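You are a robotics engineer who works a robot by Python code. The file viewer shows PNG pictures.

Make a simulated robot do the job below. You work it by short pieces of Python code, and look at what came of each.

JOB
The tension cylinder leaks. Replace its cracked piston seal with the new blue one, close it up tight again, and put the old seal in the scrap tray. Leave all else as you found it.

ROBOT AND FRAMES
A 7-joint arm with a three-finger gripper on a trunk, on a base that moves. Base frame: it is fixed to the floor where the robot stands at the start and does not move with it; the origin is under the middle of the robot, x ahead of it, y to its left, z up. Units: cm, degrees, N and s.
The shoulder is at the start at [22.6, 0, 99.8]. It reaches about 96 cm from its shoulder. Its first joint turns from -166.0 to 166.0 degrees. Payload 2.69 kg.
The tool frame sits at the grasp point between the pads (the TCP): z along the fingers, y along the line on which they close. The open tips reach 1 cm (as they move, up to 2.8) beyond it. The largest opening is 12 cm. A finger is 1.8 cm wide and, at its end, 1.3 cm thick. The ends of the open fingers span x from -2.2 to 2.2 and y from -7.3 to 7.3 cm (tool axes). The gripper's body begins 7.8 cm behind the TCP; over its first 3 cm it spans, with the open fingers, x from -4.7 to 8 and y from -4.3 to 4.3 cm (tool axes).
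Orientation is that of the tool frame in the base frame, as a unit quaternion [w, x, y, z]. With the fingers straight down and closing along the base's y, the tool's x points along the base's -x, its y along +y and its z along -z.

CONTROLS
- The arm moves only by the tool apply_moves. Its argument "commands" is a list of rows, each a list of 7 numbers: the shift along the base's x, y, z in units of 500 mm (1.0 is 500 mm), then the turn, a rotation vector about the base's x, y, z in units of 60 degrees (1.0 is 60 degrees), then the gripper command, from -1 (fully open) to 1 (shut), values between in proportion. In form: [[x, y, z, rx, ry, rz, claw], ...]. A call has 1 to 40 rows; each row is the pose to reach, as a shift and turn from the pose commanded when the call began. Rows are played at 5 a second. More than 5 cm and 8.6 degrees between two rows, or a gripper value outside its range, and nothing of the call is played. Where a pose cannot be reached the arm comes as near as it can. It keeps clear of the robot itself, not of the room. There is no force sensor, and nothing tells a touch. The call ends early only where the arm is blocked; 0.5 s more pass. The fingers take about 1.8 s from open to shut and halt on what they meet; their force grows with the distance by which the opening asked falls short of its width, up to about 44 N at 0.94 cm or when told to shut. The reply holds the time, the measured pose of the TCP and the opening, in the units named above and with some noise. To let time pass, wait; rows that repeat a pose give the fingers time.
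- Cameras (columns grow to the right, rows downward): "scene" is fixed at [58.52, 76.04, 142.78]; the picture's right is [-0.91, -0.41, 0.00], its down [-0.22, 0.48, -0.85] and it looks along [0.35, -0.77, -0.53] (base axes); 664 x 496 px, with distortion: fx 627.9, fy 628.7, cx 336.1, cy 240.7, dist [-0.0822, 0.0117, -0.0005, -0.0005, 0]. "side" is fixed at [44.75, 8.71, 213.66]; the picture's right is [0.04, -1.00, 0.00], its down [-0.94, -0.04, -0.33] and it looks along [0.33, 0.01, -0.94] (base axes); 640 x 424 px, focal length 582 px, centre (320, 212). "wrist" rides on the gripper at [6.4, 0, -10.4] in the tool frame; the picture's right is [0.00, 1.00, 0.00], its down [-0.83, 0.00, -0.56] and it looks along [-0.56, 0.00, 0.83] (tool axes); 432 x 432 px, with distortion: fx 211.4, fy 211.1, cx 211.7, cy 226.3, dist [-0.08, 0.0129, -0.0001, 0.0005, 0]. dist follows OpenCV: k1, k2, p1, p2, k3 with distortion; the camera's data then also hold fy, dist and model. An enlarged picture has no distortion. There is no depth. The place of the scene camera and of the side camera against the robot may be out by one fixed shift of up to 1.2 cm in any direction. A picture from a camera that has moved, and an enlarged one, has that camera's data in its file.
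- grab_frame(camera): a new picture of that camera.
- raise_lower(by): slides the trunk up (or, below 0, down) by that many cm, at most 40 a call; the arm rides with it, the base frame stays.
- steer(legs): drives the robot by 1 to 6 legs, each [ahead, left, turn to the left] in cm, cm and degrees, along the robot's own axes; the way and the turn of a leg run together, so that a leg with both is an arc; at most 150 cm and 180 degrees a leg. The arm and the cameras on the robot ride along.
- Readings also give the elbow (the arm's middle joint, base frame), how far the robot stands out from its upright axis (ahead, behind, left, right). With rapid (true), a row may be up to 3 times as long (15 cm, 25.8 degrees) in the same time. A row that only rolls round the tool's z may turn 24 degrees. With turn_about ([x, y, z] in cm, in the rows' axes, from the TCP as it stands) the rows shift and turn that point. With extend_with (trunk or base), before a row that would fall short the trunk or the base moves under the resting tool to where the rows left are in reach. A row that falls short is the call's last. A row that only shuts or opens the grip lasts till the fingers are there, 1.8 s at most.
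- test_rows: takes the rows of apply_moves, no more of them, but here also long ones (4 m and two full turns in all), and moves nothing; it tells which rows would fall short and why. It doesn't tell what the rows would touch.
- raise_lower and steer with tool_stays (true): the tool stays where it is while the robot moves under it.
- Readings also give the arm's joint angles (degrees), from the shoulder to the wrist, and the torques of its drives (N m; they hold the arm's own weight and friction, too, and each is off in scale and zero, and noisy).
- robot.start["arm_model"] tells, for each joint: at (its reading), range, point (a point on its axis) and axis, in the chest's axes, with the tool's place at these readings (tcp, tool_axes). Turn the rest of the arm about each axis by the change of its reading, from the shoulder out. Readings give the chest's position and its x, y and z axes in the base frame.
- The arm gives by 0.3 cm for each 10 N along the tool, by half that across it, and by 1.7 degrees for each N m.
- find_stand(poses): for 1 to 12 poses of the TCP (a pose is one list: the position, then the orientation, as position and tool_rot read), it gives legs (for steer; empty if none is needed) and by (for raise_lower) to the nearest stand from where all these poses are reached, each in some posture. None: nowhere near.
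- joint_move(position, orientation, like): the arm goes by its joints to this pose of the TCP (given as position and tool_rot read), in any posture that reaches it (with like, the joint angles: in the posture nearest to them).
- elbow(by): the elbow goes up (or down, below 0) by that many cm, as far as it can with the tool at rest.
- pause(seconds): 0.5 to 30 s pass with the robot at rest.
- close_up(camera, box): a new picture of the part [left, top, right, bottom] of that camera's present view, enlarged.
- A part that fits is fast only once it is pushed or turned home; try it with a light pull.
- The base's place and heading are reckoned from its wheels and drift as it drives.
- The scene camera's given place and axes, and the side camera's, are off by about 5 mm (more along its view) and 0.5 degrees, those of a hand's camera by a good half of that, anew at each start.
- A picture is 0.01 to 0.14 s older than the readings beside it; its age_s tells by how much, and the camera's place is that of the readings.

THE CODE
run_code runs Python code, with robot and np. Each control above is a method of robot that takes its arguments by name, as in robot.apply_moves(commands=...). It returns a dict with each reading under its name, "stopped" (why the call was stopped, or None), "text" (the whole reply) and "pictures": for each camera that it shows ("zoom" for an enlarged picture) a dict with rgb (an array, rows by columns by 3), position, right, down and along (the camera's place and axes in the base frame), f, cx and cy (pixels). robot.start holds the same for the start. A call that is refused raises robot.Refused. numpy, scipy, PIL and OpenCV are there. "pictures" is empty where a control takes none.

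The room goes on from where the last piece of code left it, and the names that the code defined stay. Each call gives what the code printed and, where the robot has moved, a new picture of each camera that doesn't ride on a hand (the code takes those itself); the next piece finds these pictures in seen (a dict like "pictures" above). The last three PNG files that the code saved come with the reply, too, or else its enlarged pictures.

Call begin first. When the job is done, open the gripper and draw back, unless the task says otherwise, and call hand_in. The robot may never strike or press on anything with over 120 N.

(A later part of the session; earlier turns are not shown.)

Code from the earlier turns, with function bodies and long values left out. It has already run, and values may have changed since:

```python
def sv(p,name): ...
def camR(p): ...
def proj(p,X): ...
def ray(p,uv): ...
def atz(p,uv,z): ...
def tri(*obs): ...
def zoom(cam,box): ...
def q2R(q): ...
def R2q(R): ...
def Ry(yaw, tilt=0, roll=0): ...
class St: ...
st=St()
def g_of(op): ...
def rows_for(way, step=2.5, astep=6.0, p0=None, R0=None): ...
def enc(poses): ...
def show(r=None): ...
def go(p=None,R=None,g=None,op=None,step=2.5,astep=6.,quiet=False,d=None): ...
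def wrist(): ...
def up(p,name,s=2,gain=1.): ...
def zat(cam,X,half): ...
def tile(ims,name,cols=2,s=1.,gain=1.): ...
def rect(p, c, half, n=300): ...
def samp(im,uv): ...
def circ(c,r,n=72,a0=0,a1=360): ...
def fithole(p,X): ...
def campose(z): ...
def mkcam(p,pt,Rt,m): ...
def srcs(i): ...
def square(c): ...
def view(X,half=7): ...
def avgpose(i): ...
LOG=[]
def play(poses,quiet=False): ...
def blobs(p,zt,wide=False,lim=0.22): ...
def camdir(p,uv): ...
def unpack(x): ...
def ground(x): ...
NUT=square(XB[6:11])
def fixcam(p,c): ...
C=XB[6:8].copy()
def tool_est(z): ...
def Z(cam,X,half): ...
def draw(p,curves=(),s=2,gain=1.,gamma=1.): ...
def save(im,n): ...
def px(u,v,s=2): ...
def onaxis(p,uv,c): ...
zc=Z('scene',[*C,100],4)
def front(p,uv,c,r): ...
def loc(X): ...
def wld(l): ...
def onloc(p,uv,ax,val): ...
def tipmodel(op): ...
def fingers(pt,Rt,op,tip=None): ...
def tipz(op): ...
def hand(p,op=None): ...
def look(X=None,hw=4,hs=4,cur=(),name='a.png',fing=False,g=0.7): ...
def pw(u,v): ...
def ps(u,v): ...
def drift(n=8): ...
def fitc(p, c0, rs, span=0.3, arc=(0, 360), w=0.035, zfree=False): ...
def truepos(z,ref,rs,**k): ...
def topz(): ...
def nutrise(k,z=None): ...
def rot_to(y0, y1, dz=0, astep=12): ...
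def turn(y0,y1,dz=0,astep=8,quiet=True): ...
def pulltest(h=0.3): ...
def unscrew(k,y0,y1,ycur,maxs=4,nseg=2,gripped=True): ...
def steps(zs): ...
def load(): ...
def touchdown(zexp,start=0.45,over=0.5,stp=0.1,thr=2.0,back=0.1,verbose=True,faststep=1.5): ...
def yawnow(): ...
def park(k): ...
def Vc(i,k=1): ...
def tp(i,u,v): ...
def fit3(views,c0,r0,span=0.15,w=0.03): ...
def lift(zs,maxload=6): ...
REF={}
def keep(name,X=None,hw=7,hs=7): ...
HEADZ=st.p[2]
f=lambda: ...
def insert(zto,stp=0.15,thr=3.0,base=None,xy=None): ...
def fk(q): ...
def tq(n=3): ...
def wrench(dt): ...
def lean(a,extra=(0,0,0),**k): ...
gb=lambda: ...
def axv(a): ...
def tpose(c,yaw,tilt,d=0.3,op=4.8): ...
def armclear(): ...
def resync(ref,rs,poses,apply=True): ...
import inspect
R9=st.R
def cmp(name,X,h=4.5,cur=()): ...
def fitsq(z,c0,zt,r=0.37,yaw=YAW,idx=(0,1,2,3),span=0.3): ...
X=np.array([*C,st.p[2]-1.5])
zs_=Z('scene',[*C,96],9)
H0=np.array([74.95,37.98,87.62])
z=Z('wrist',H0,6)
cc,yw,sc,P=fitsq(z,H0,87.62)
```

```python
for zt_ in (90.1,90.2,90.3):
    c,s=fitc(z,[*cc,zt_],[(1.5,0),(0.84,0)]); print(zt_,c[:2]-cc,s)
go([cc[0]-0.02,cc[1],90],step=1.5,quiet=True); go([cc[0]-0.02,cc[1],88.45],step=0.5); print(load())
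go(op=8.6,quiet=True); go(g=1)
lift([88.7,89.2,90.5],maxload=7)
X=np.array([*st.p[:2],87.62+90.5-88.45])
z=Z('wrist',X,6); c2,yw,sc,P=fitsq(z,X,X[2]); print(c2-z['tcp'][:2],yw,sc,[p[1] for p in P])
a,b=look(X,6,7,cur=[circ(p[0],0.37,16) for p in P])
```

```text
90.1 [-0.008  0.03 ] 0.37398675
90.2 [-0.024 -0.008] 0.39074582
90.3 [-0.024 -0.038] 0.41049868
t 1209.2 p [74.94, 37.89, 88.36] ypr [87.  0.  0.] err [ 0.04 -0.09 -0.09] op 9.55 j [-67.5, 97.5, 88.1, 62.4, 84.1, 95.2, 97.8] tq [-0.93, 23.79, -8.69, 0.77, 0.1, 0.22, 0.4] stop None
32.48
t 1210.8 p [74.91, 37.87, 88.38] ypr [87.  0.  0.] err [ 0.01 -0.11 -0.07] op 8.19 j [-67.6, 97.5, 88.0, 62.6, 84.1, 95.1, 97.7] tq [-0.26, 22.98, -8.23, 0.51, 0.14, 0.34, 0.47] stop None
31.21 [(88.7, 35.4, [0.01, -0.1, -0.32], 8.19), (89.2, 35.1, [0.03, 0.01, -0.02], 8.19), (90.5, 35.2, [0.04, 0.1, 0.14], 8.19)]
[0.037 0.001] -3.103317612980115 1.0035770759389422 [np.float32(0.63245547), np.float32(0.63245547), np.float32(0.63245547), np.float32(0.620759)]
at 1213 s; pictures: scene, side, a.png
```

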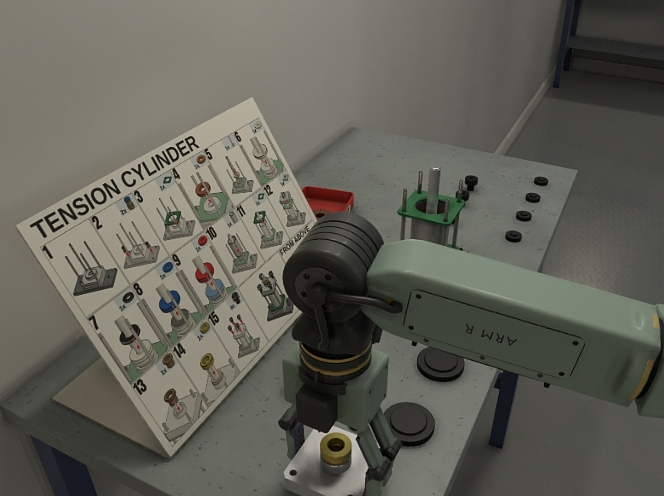

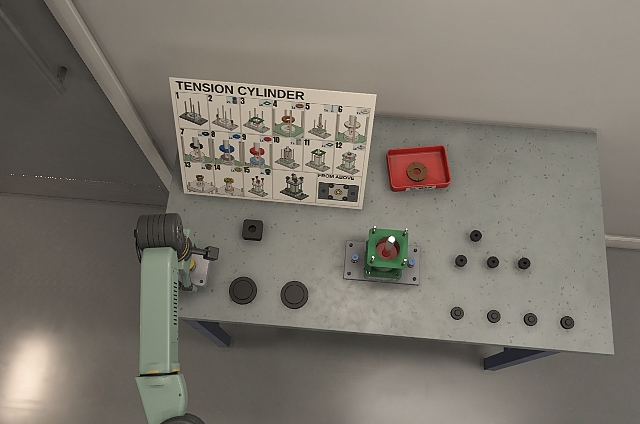

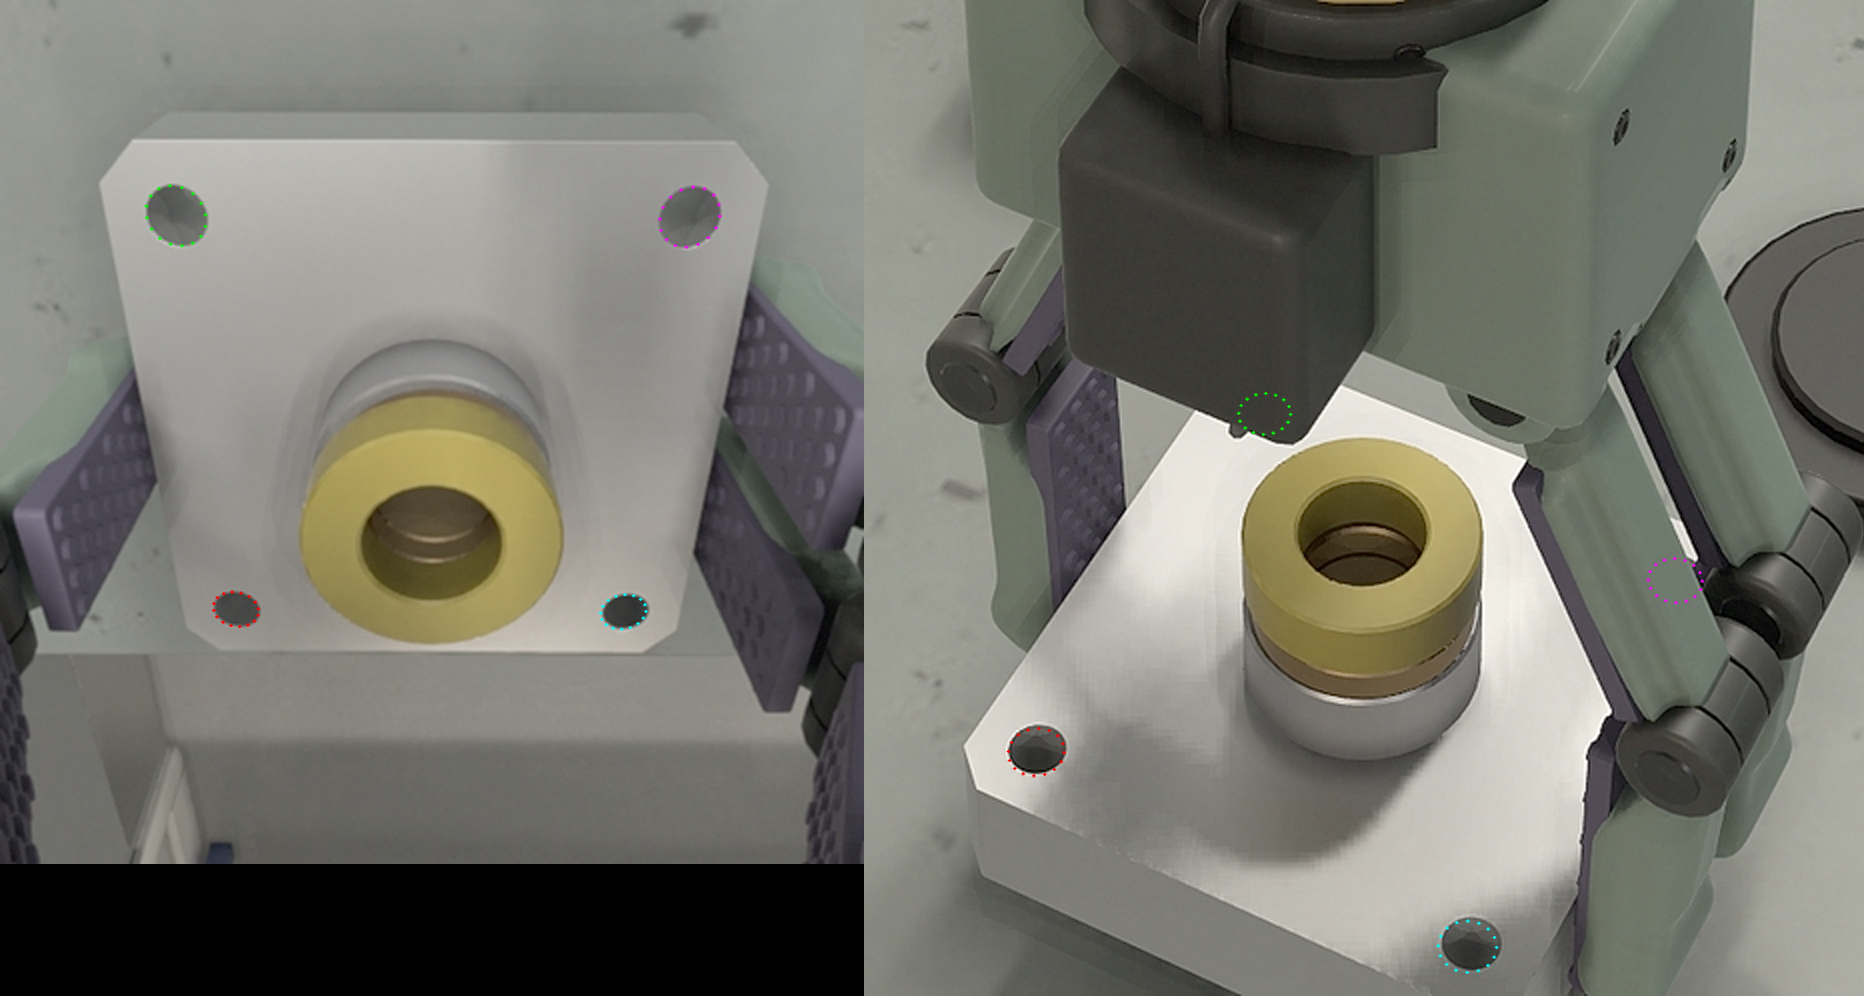

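```python
wps=[(np.array(p,float),R9,1) for p in [[74.9,38,97],[73,22,106],[74,10,109.5],[C[0]-0.06,C[1],109.5],[C[0]-0.06,C[1],107.6]]]
t=robot.test_rows(commands=enc(wps)); print(t['text']); assert 'every row' in t['text']
play(rows_for(wps[:4],step=1.5),quiet=True); go(wps[4][0],step=0.7)
w,s=cmp('head107',np.array([*C,105.0]),5.5,cur=[circ([n[0],n[1],101.0],0.2,12) for n in NUT]); print(REF['head107'][0])
```

```text
every row is in reach
t 1222.8 p [78.44, -4.45, 107.66] ypr [87.  0.  0.] err [0.18 0.02 0.06] op 8.19 j [-35.9, 116.6, 81.1, 72.1, 66.4, 105.5, 51.5] tq [-0.21, 21.48, -9.11, -3.04, -0.01, 0.34, 0.46] stop None
[ 78.318  -4.492 107.   ]
at 1223 s; pictures: scene, side, a.png, b.png
```

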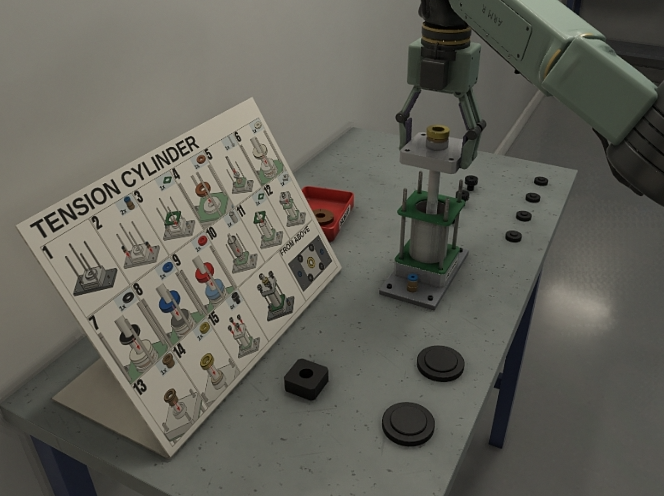

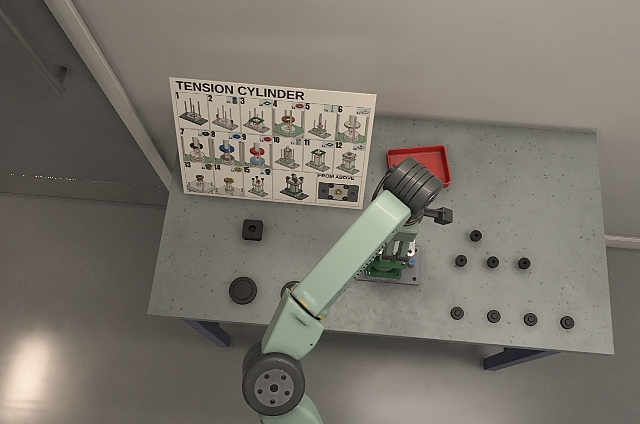

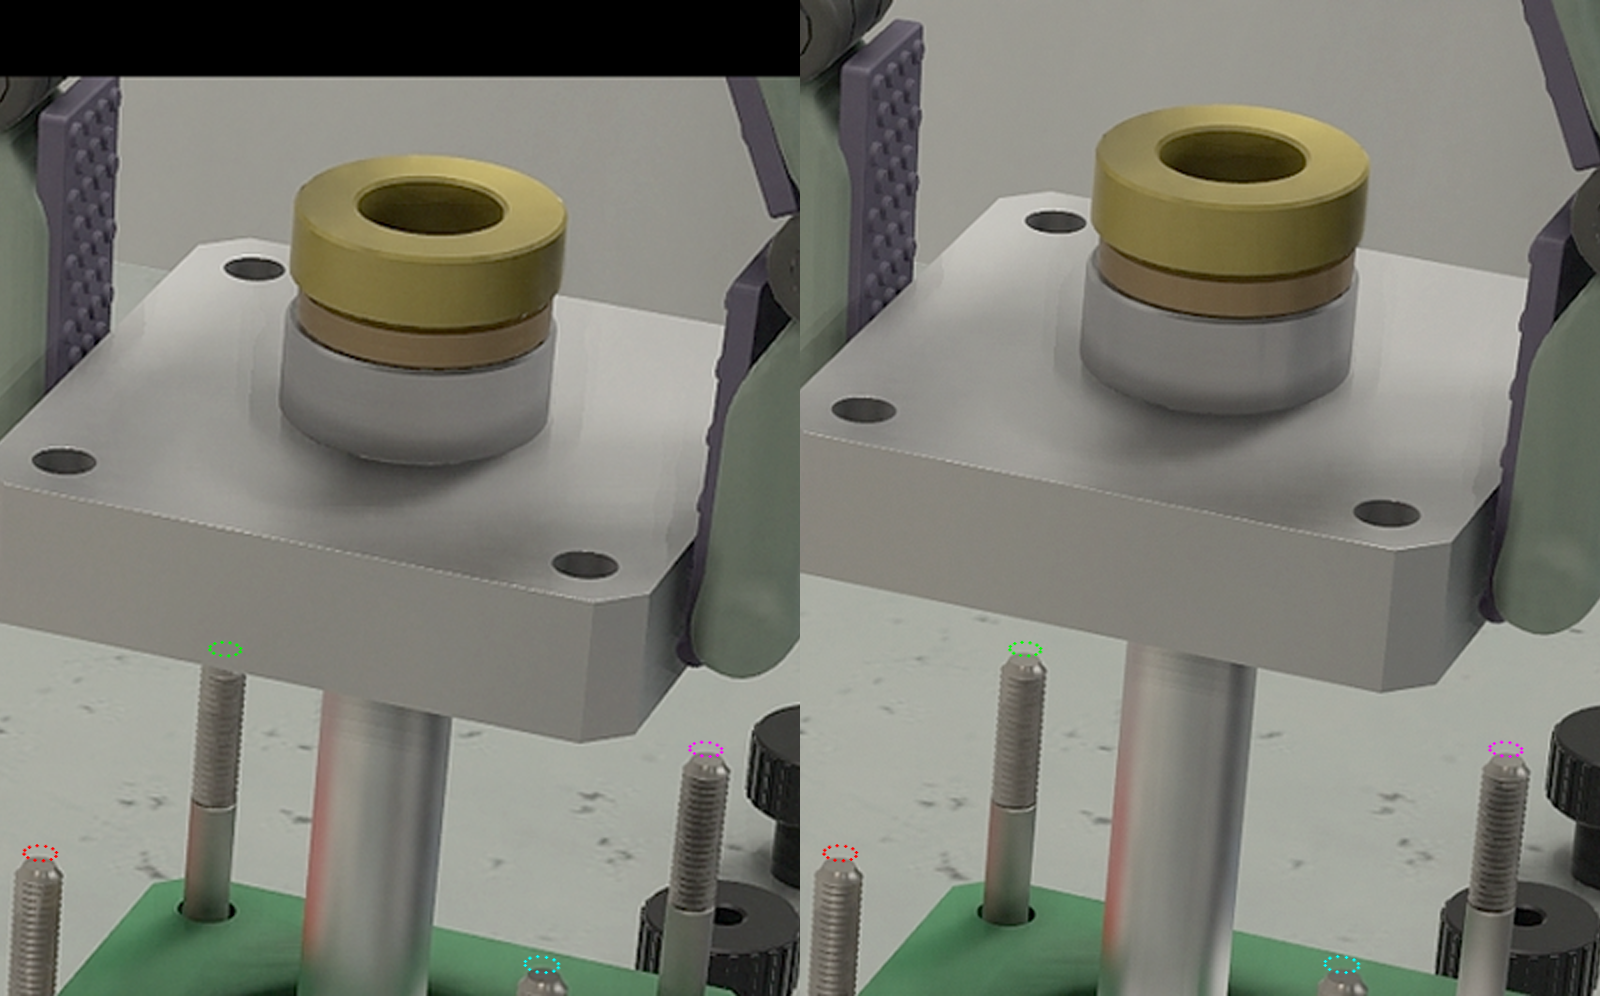

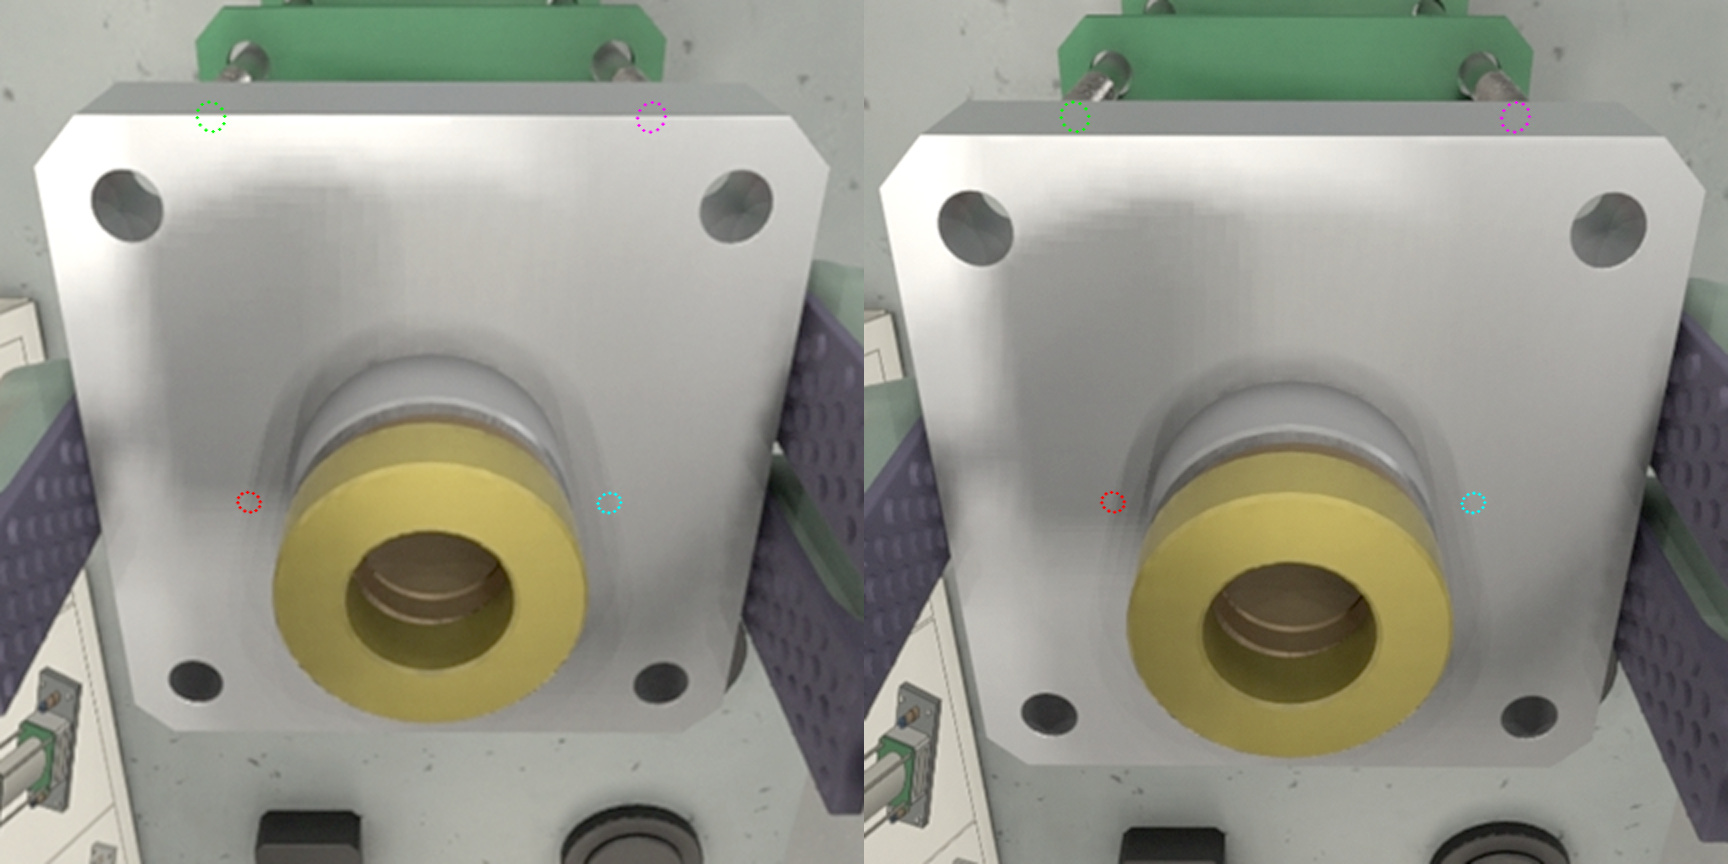

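```python
go(d=[-0.03,0,0],quiet=True)
ok=insert(104.0,stp=0.15,thr=2.5)
w,s=cmp('head104',np.array([*C,102.5]),5.5); print(REF['head104'][0]); drift(10)
```

```text
through 29.8 [(107.45, 29.8, 0.08), (107.3, 29.2, 0.15), (107.15, 30.3, 0.13), (107.0, 30.2, 0.0), (106.85, 29.9, 0.05), (106.7, 29.6, 0.03), (106.55, 29.5, 0.1), (106.4, 29.8, 0.09), (106.25, 29.3, 0.04), (106.1, 29.8, -0.03), (105.95, 30.5, -0.05), (105.8, 30.4, 0.01), (105.65, 30.3, -0.03), (105.5, 29.7, -0.01), (105.35, 30.1, 0.1), (105.2, 29.4, 0.0), (105.05, 29.5, 0.04), (104.9, 30.7, -0.03), (104.75, 30.8, -0.02), (104.6, 30.6, 0.12), (104.45, 30.3, -0.03), (104.3, 30.2, -0.12), (104.15, 31.0, -0.01), (104.0, 29.5, -0.03)]
[ 78.318  -4.492 104.   ]
drift [ 0.093 -0.008  0.002] [-0.123 -0.037 -0.185]
at 1236 s; pictures: scene, side, a.png, b.png
```

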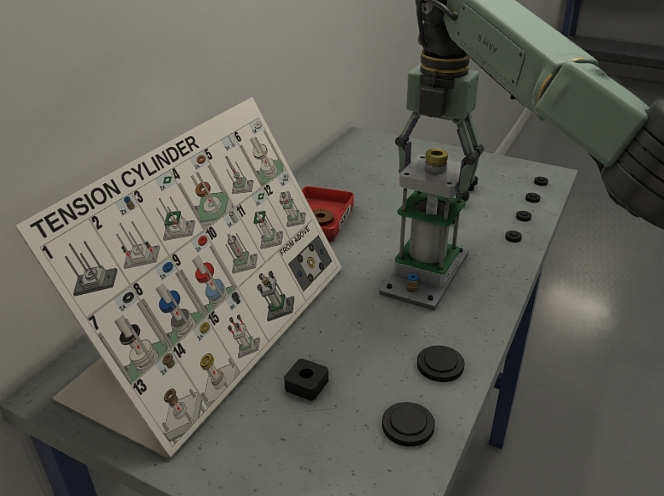

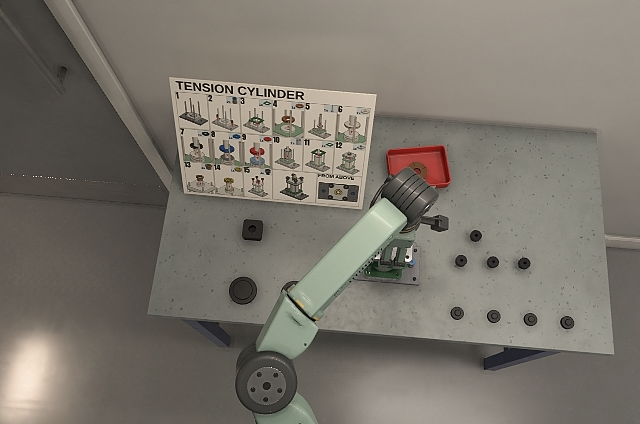

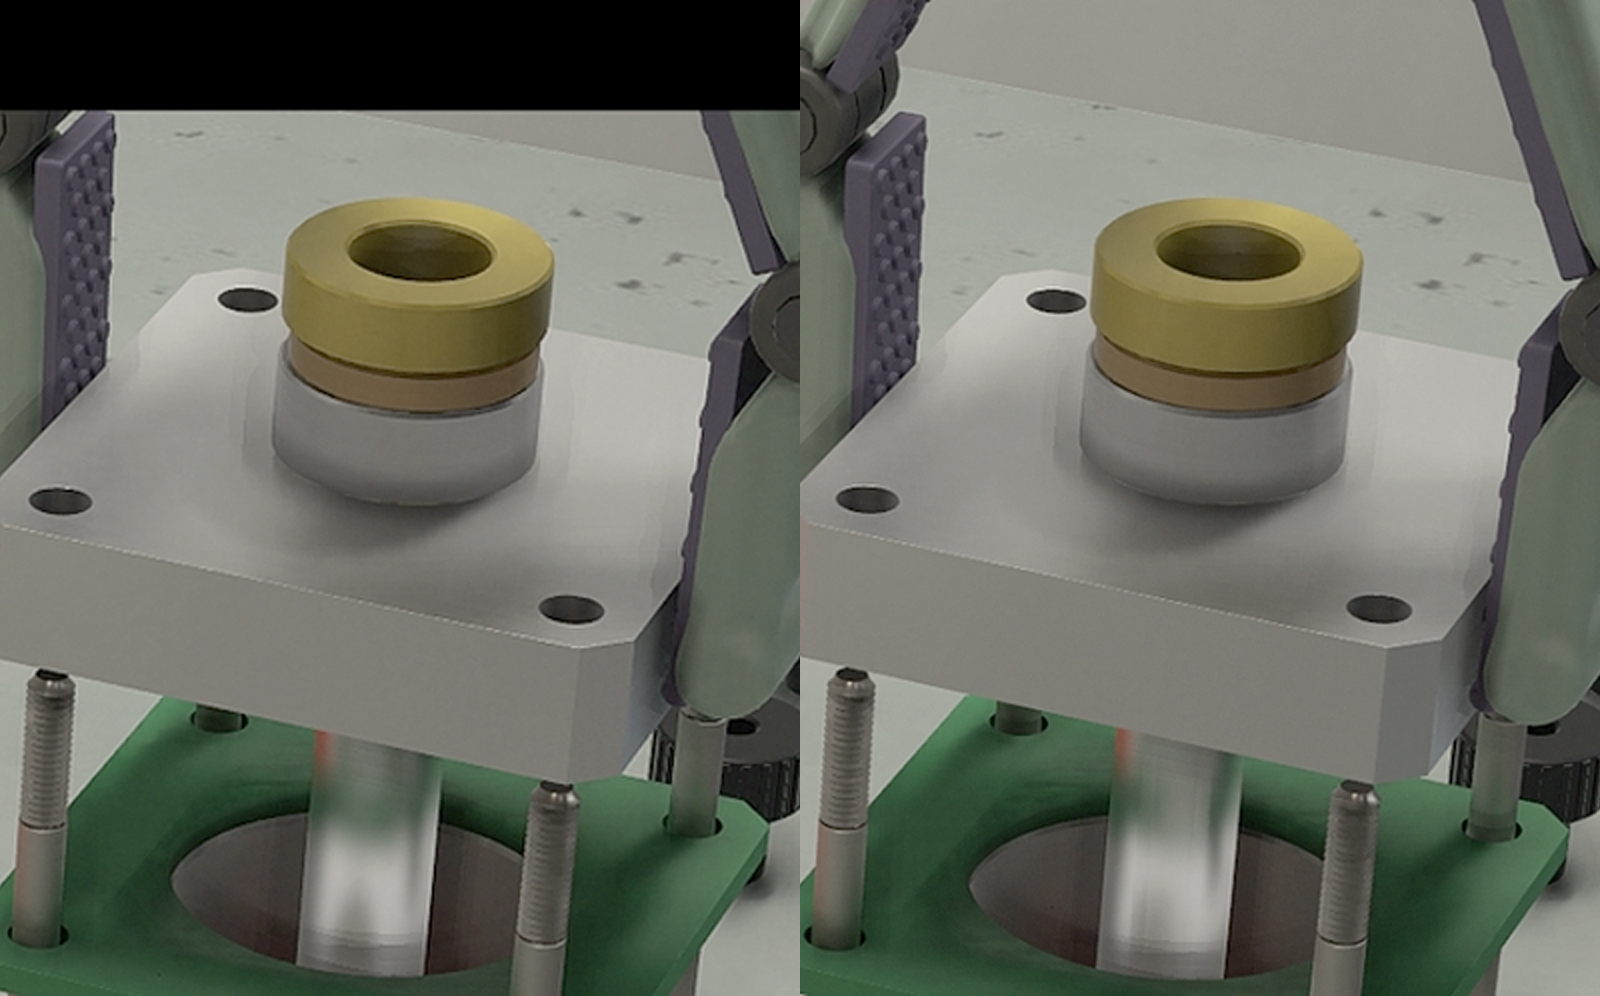

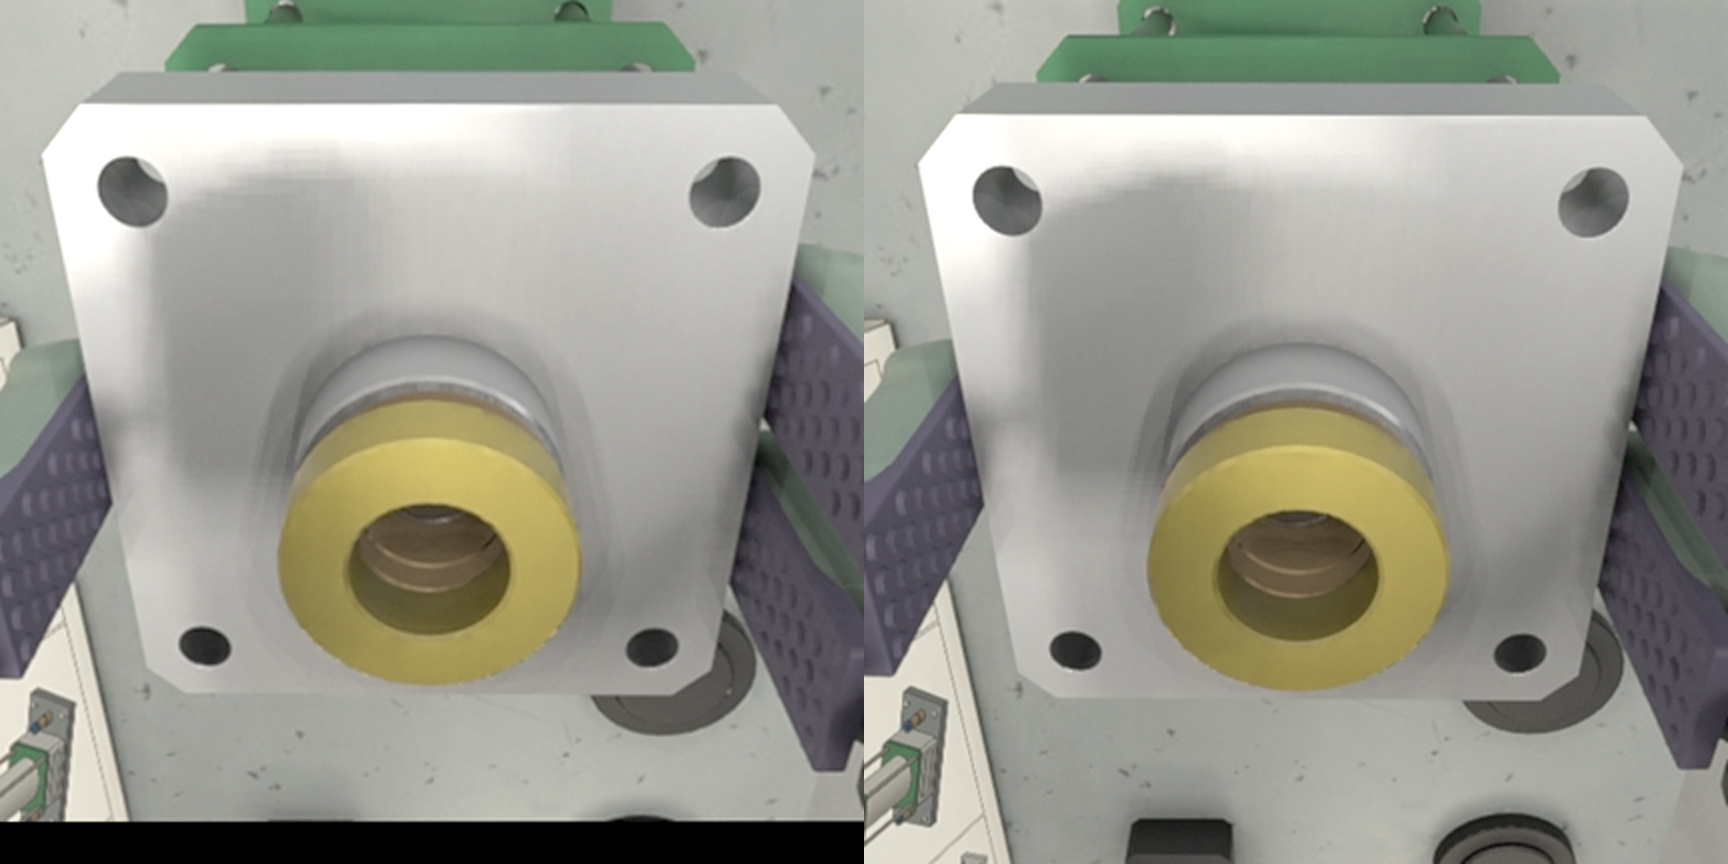

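```python
go(d=[0.045,0,0],quiet=True)
ok=insert(101.5,stp=0.12,thr=2.5)
w,s=cmp('head101.5',np.array([*C,100.5]),5.5); drift(10)
```

```text
through 29.919999999999998 [(103.88, 29.2, 0.2), (103.76, 29.9, 0.06), (103.64, 30.5, -0.04), (103.52, 30.1, 0.06), (103.4, 30.3, 0.13), (103.28, 31.2, 0.04), (103.16, 30.1, 0.15), (103.04, 30.5, 0.07), (102.92, 31.1, 0.02), (102.8, 29.2, 0.09), (102.68, 30.7, -0.01), (102.56, 30.4, 0.06), (102.44, 31.1, 0.07), (102.32, 30.1, 0.16), (102.2, 30.4, 0.08), (102.08, 30.4, 0.09), (101.96, 29.7, 0.18), (101.84, 30.3, 0.06), (101.72, 30.6, -0.05), (101.6, 30.4, 0.02), (101.5, 30.4, 0.02)]
drift [0.038 0.002 0.069] [-0.091 -0.071 -0.26 ]
at 1247 s; pictures: scene, side, a.png, b.png
```

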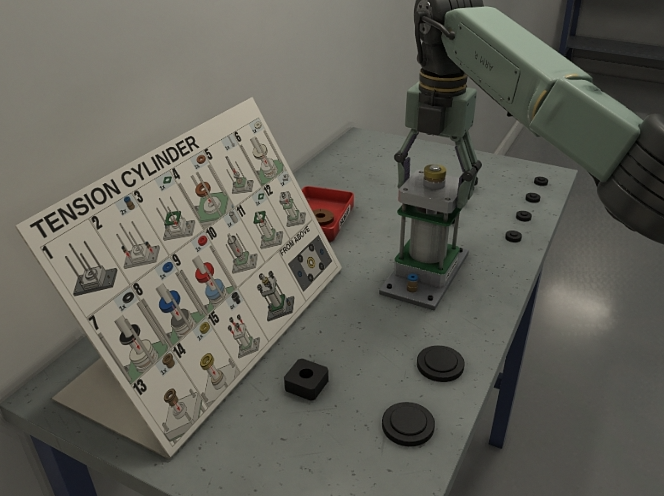

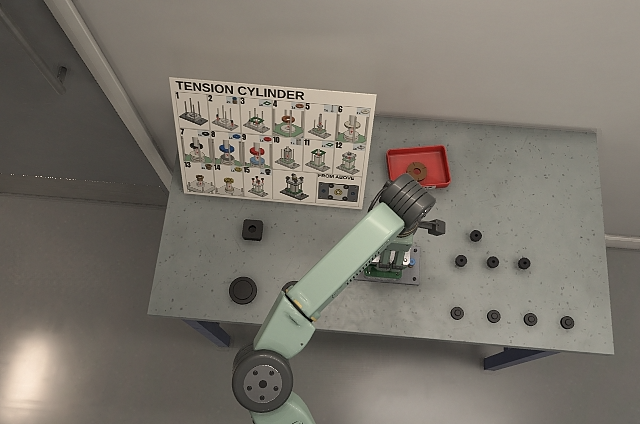

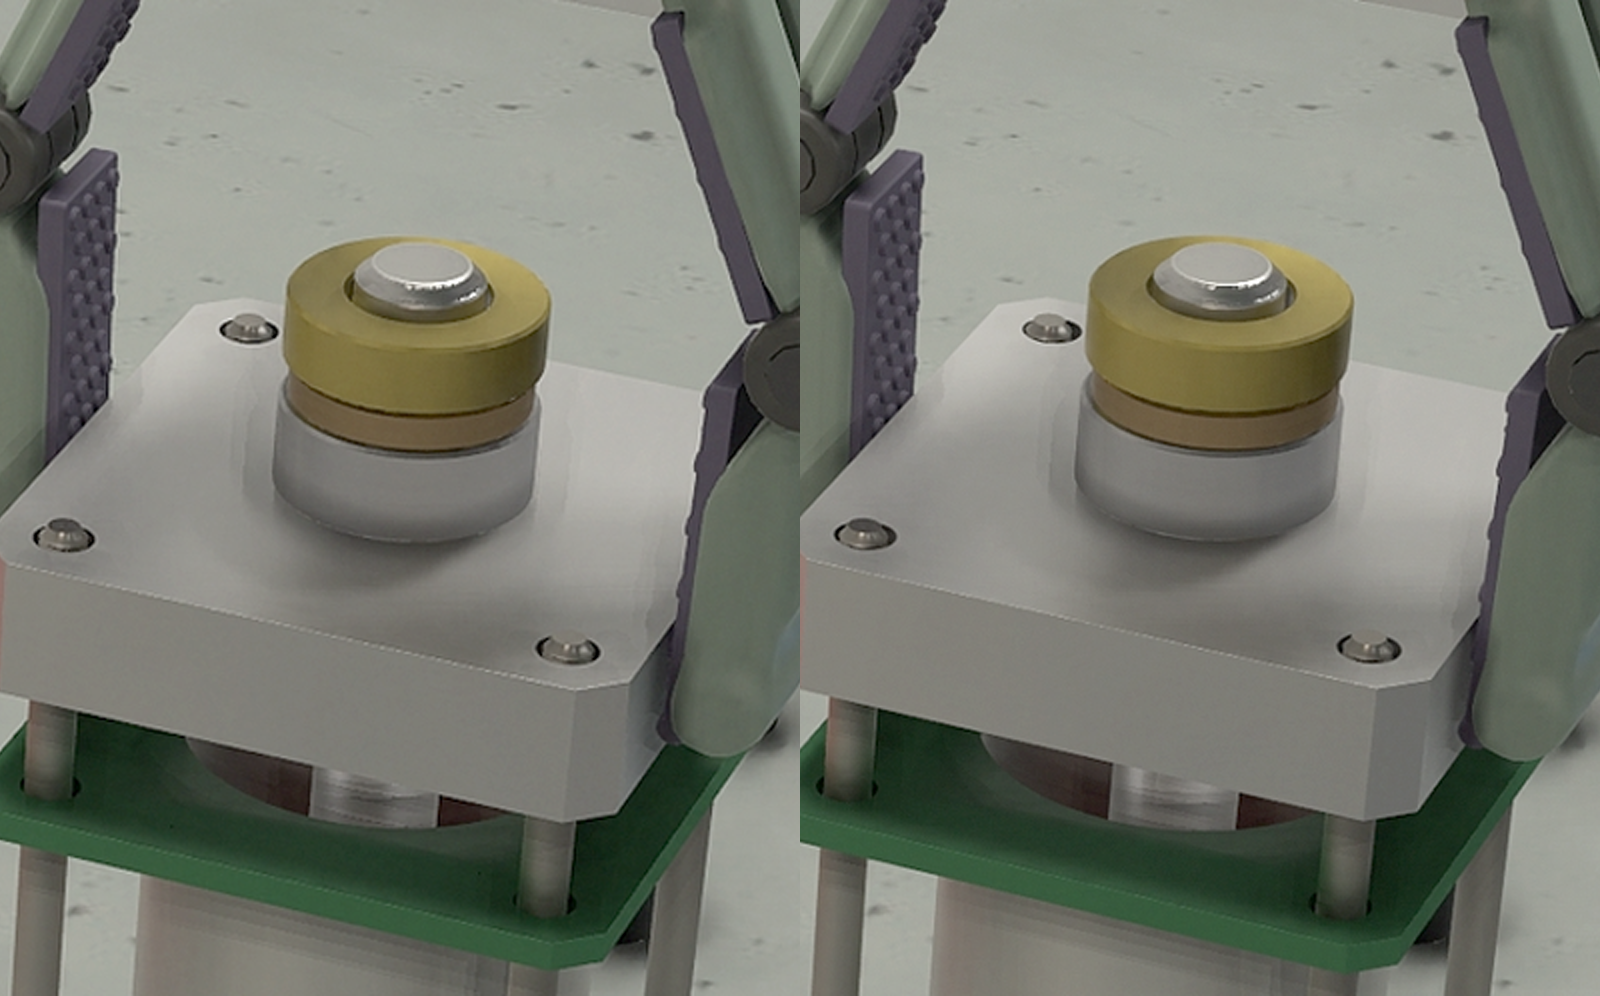

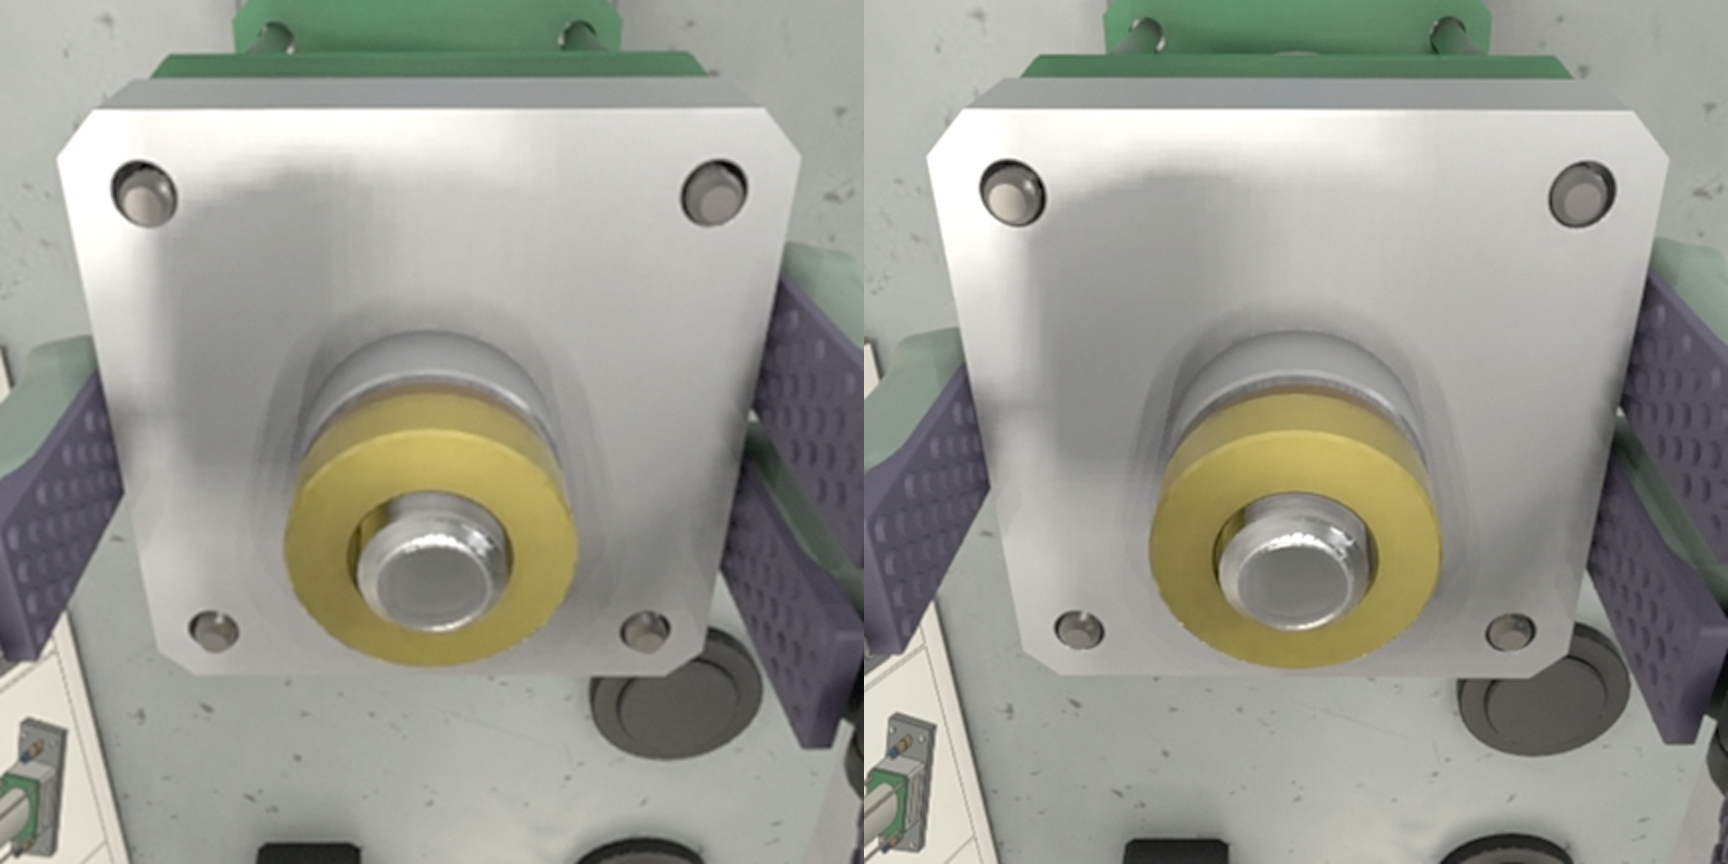

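```python
go(d=[0.015,0,0],quiet=True)
ok=insert(99.4,stp=0.12,thr=3)
b0=30.3; tr=[]
if st.p[2]<99.85:
    for z in [99.4,99.2,99.0,99.4,99.7]:
        go([st.p[0],st.p[1],z],quiet=True); tr.append((z,round(load()-b0,1),round(float(LOG[-1][1][2]),2)))
print(tr)
a,b=look([*C,98.5],5.5,6)
```

```text
contact 29.4 [(101.38, 29.4, 0.09), (101.26, 27.9, 0.2), (101.14, 31.4, -0.08), (101.02, 29.6, 0.03), (100.9, 31.6, 0.1), (100.78, 31.4, -0.1), (100.66, 29.2, 0.03), (100.54, 30.2, 0.11), (100.42, 30.3, 0.1), (100.3, 30.5, 0.02), (100.18, 30.8, 0.03), (100.06, 30.0, 0.15), (99.94, 30.5, 0.03), (99.82, 30.4, -0.03), (99.7, 28.4, 0.09), (99.58, 26.3, 0.21)]
[(99.4, -7.1, 0.39), (99.2, -8.8, 0.58), (99.0, -11.9, 0.78), (99.4, -5.0, 0.38), (99.7, -1.6, 0.09)]
at 1258 s; pictures: scene, side, a.png
```

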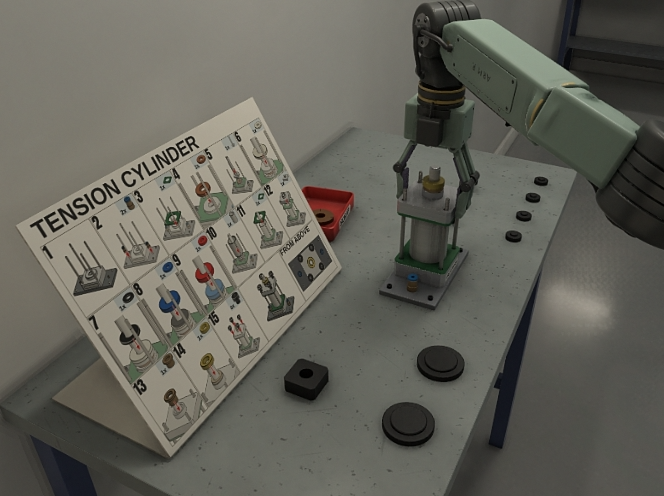

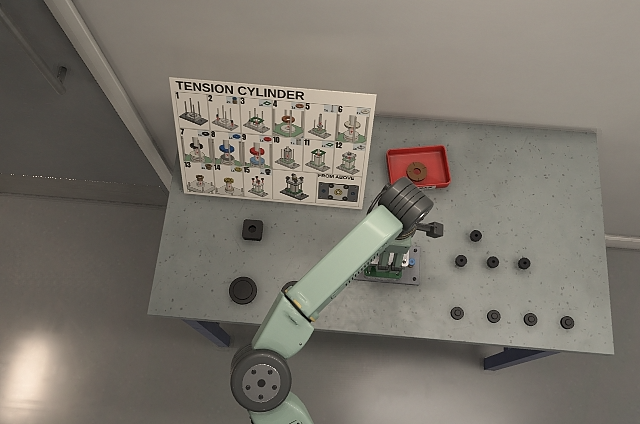

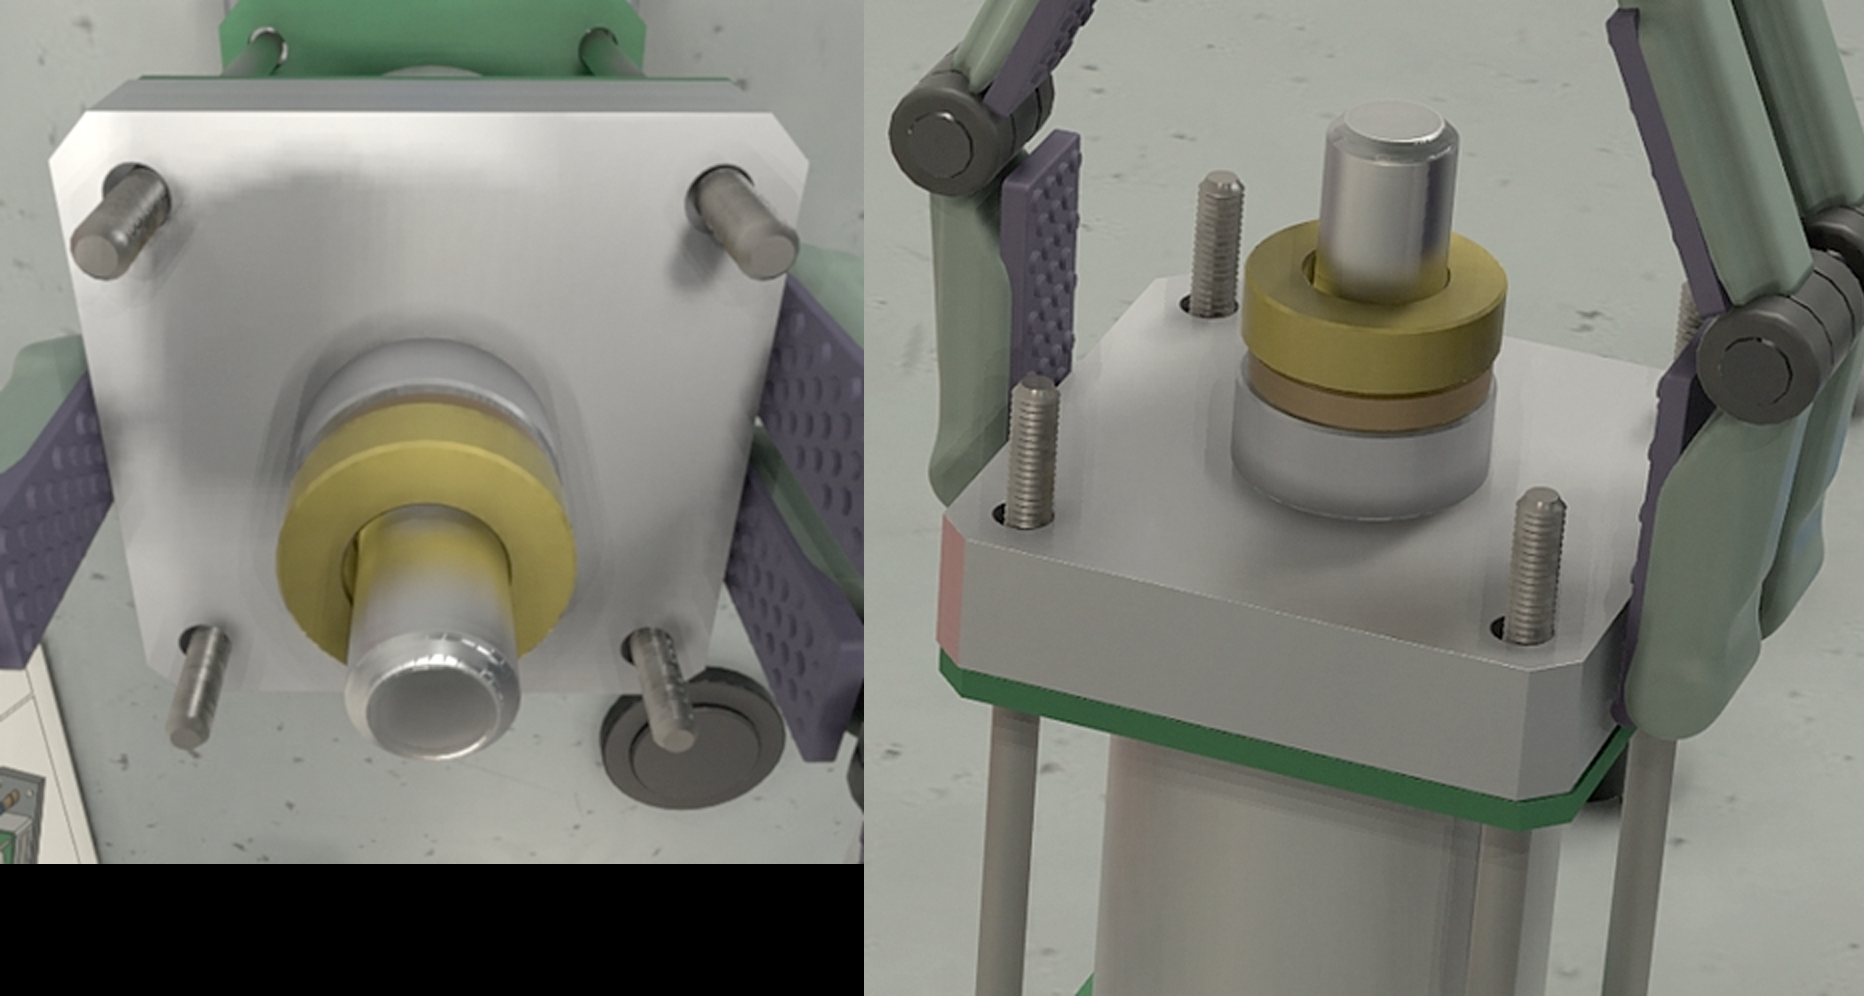

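```python
go([st.p[0],st.p[1],99.95],quiet=True); go(d=[-0.07,-0.01,0],quiet=True); go([st.p[0],st.p[1],99.85],quiet=True); go([st.p[0],st.p[1],99.74],quiet=True); print(load())
go(op=8.6,quiet=True); go(op=9.4,quiet=True); lift([100.3,101.5],maxload=4); go([st.p[0],st.p[1],109],step=1.5,quiet=True)
z=Z('wrist',[*C,99.5],6); zt_=topz()
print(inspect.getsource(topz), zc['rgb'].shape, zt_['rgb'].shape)
save(draw(z,[],2,1.3,.7),'b.png')
save(np.hstack([draw(zc,[],2,1.3,.7)[:,200:1150],draw(zt_,[],2,1.3,.7)[:,200:1150]]),'a.png')
```

```text
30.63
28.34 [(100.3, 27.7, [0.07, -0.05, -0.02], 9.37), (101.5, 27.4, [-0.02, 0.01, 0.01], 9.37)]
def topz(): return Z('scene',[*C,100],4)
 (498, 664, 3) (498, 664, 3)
at 1264 s; pictures: scene, side, b.png, a.png
```

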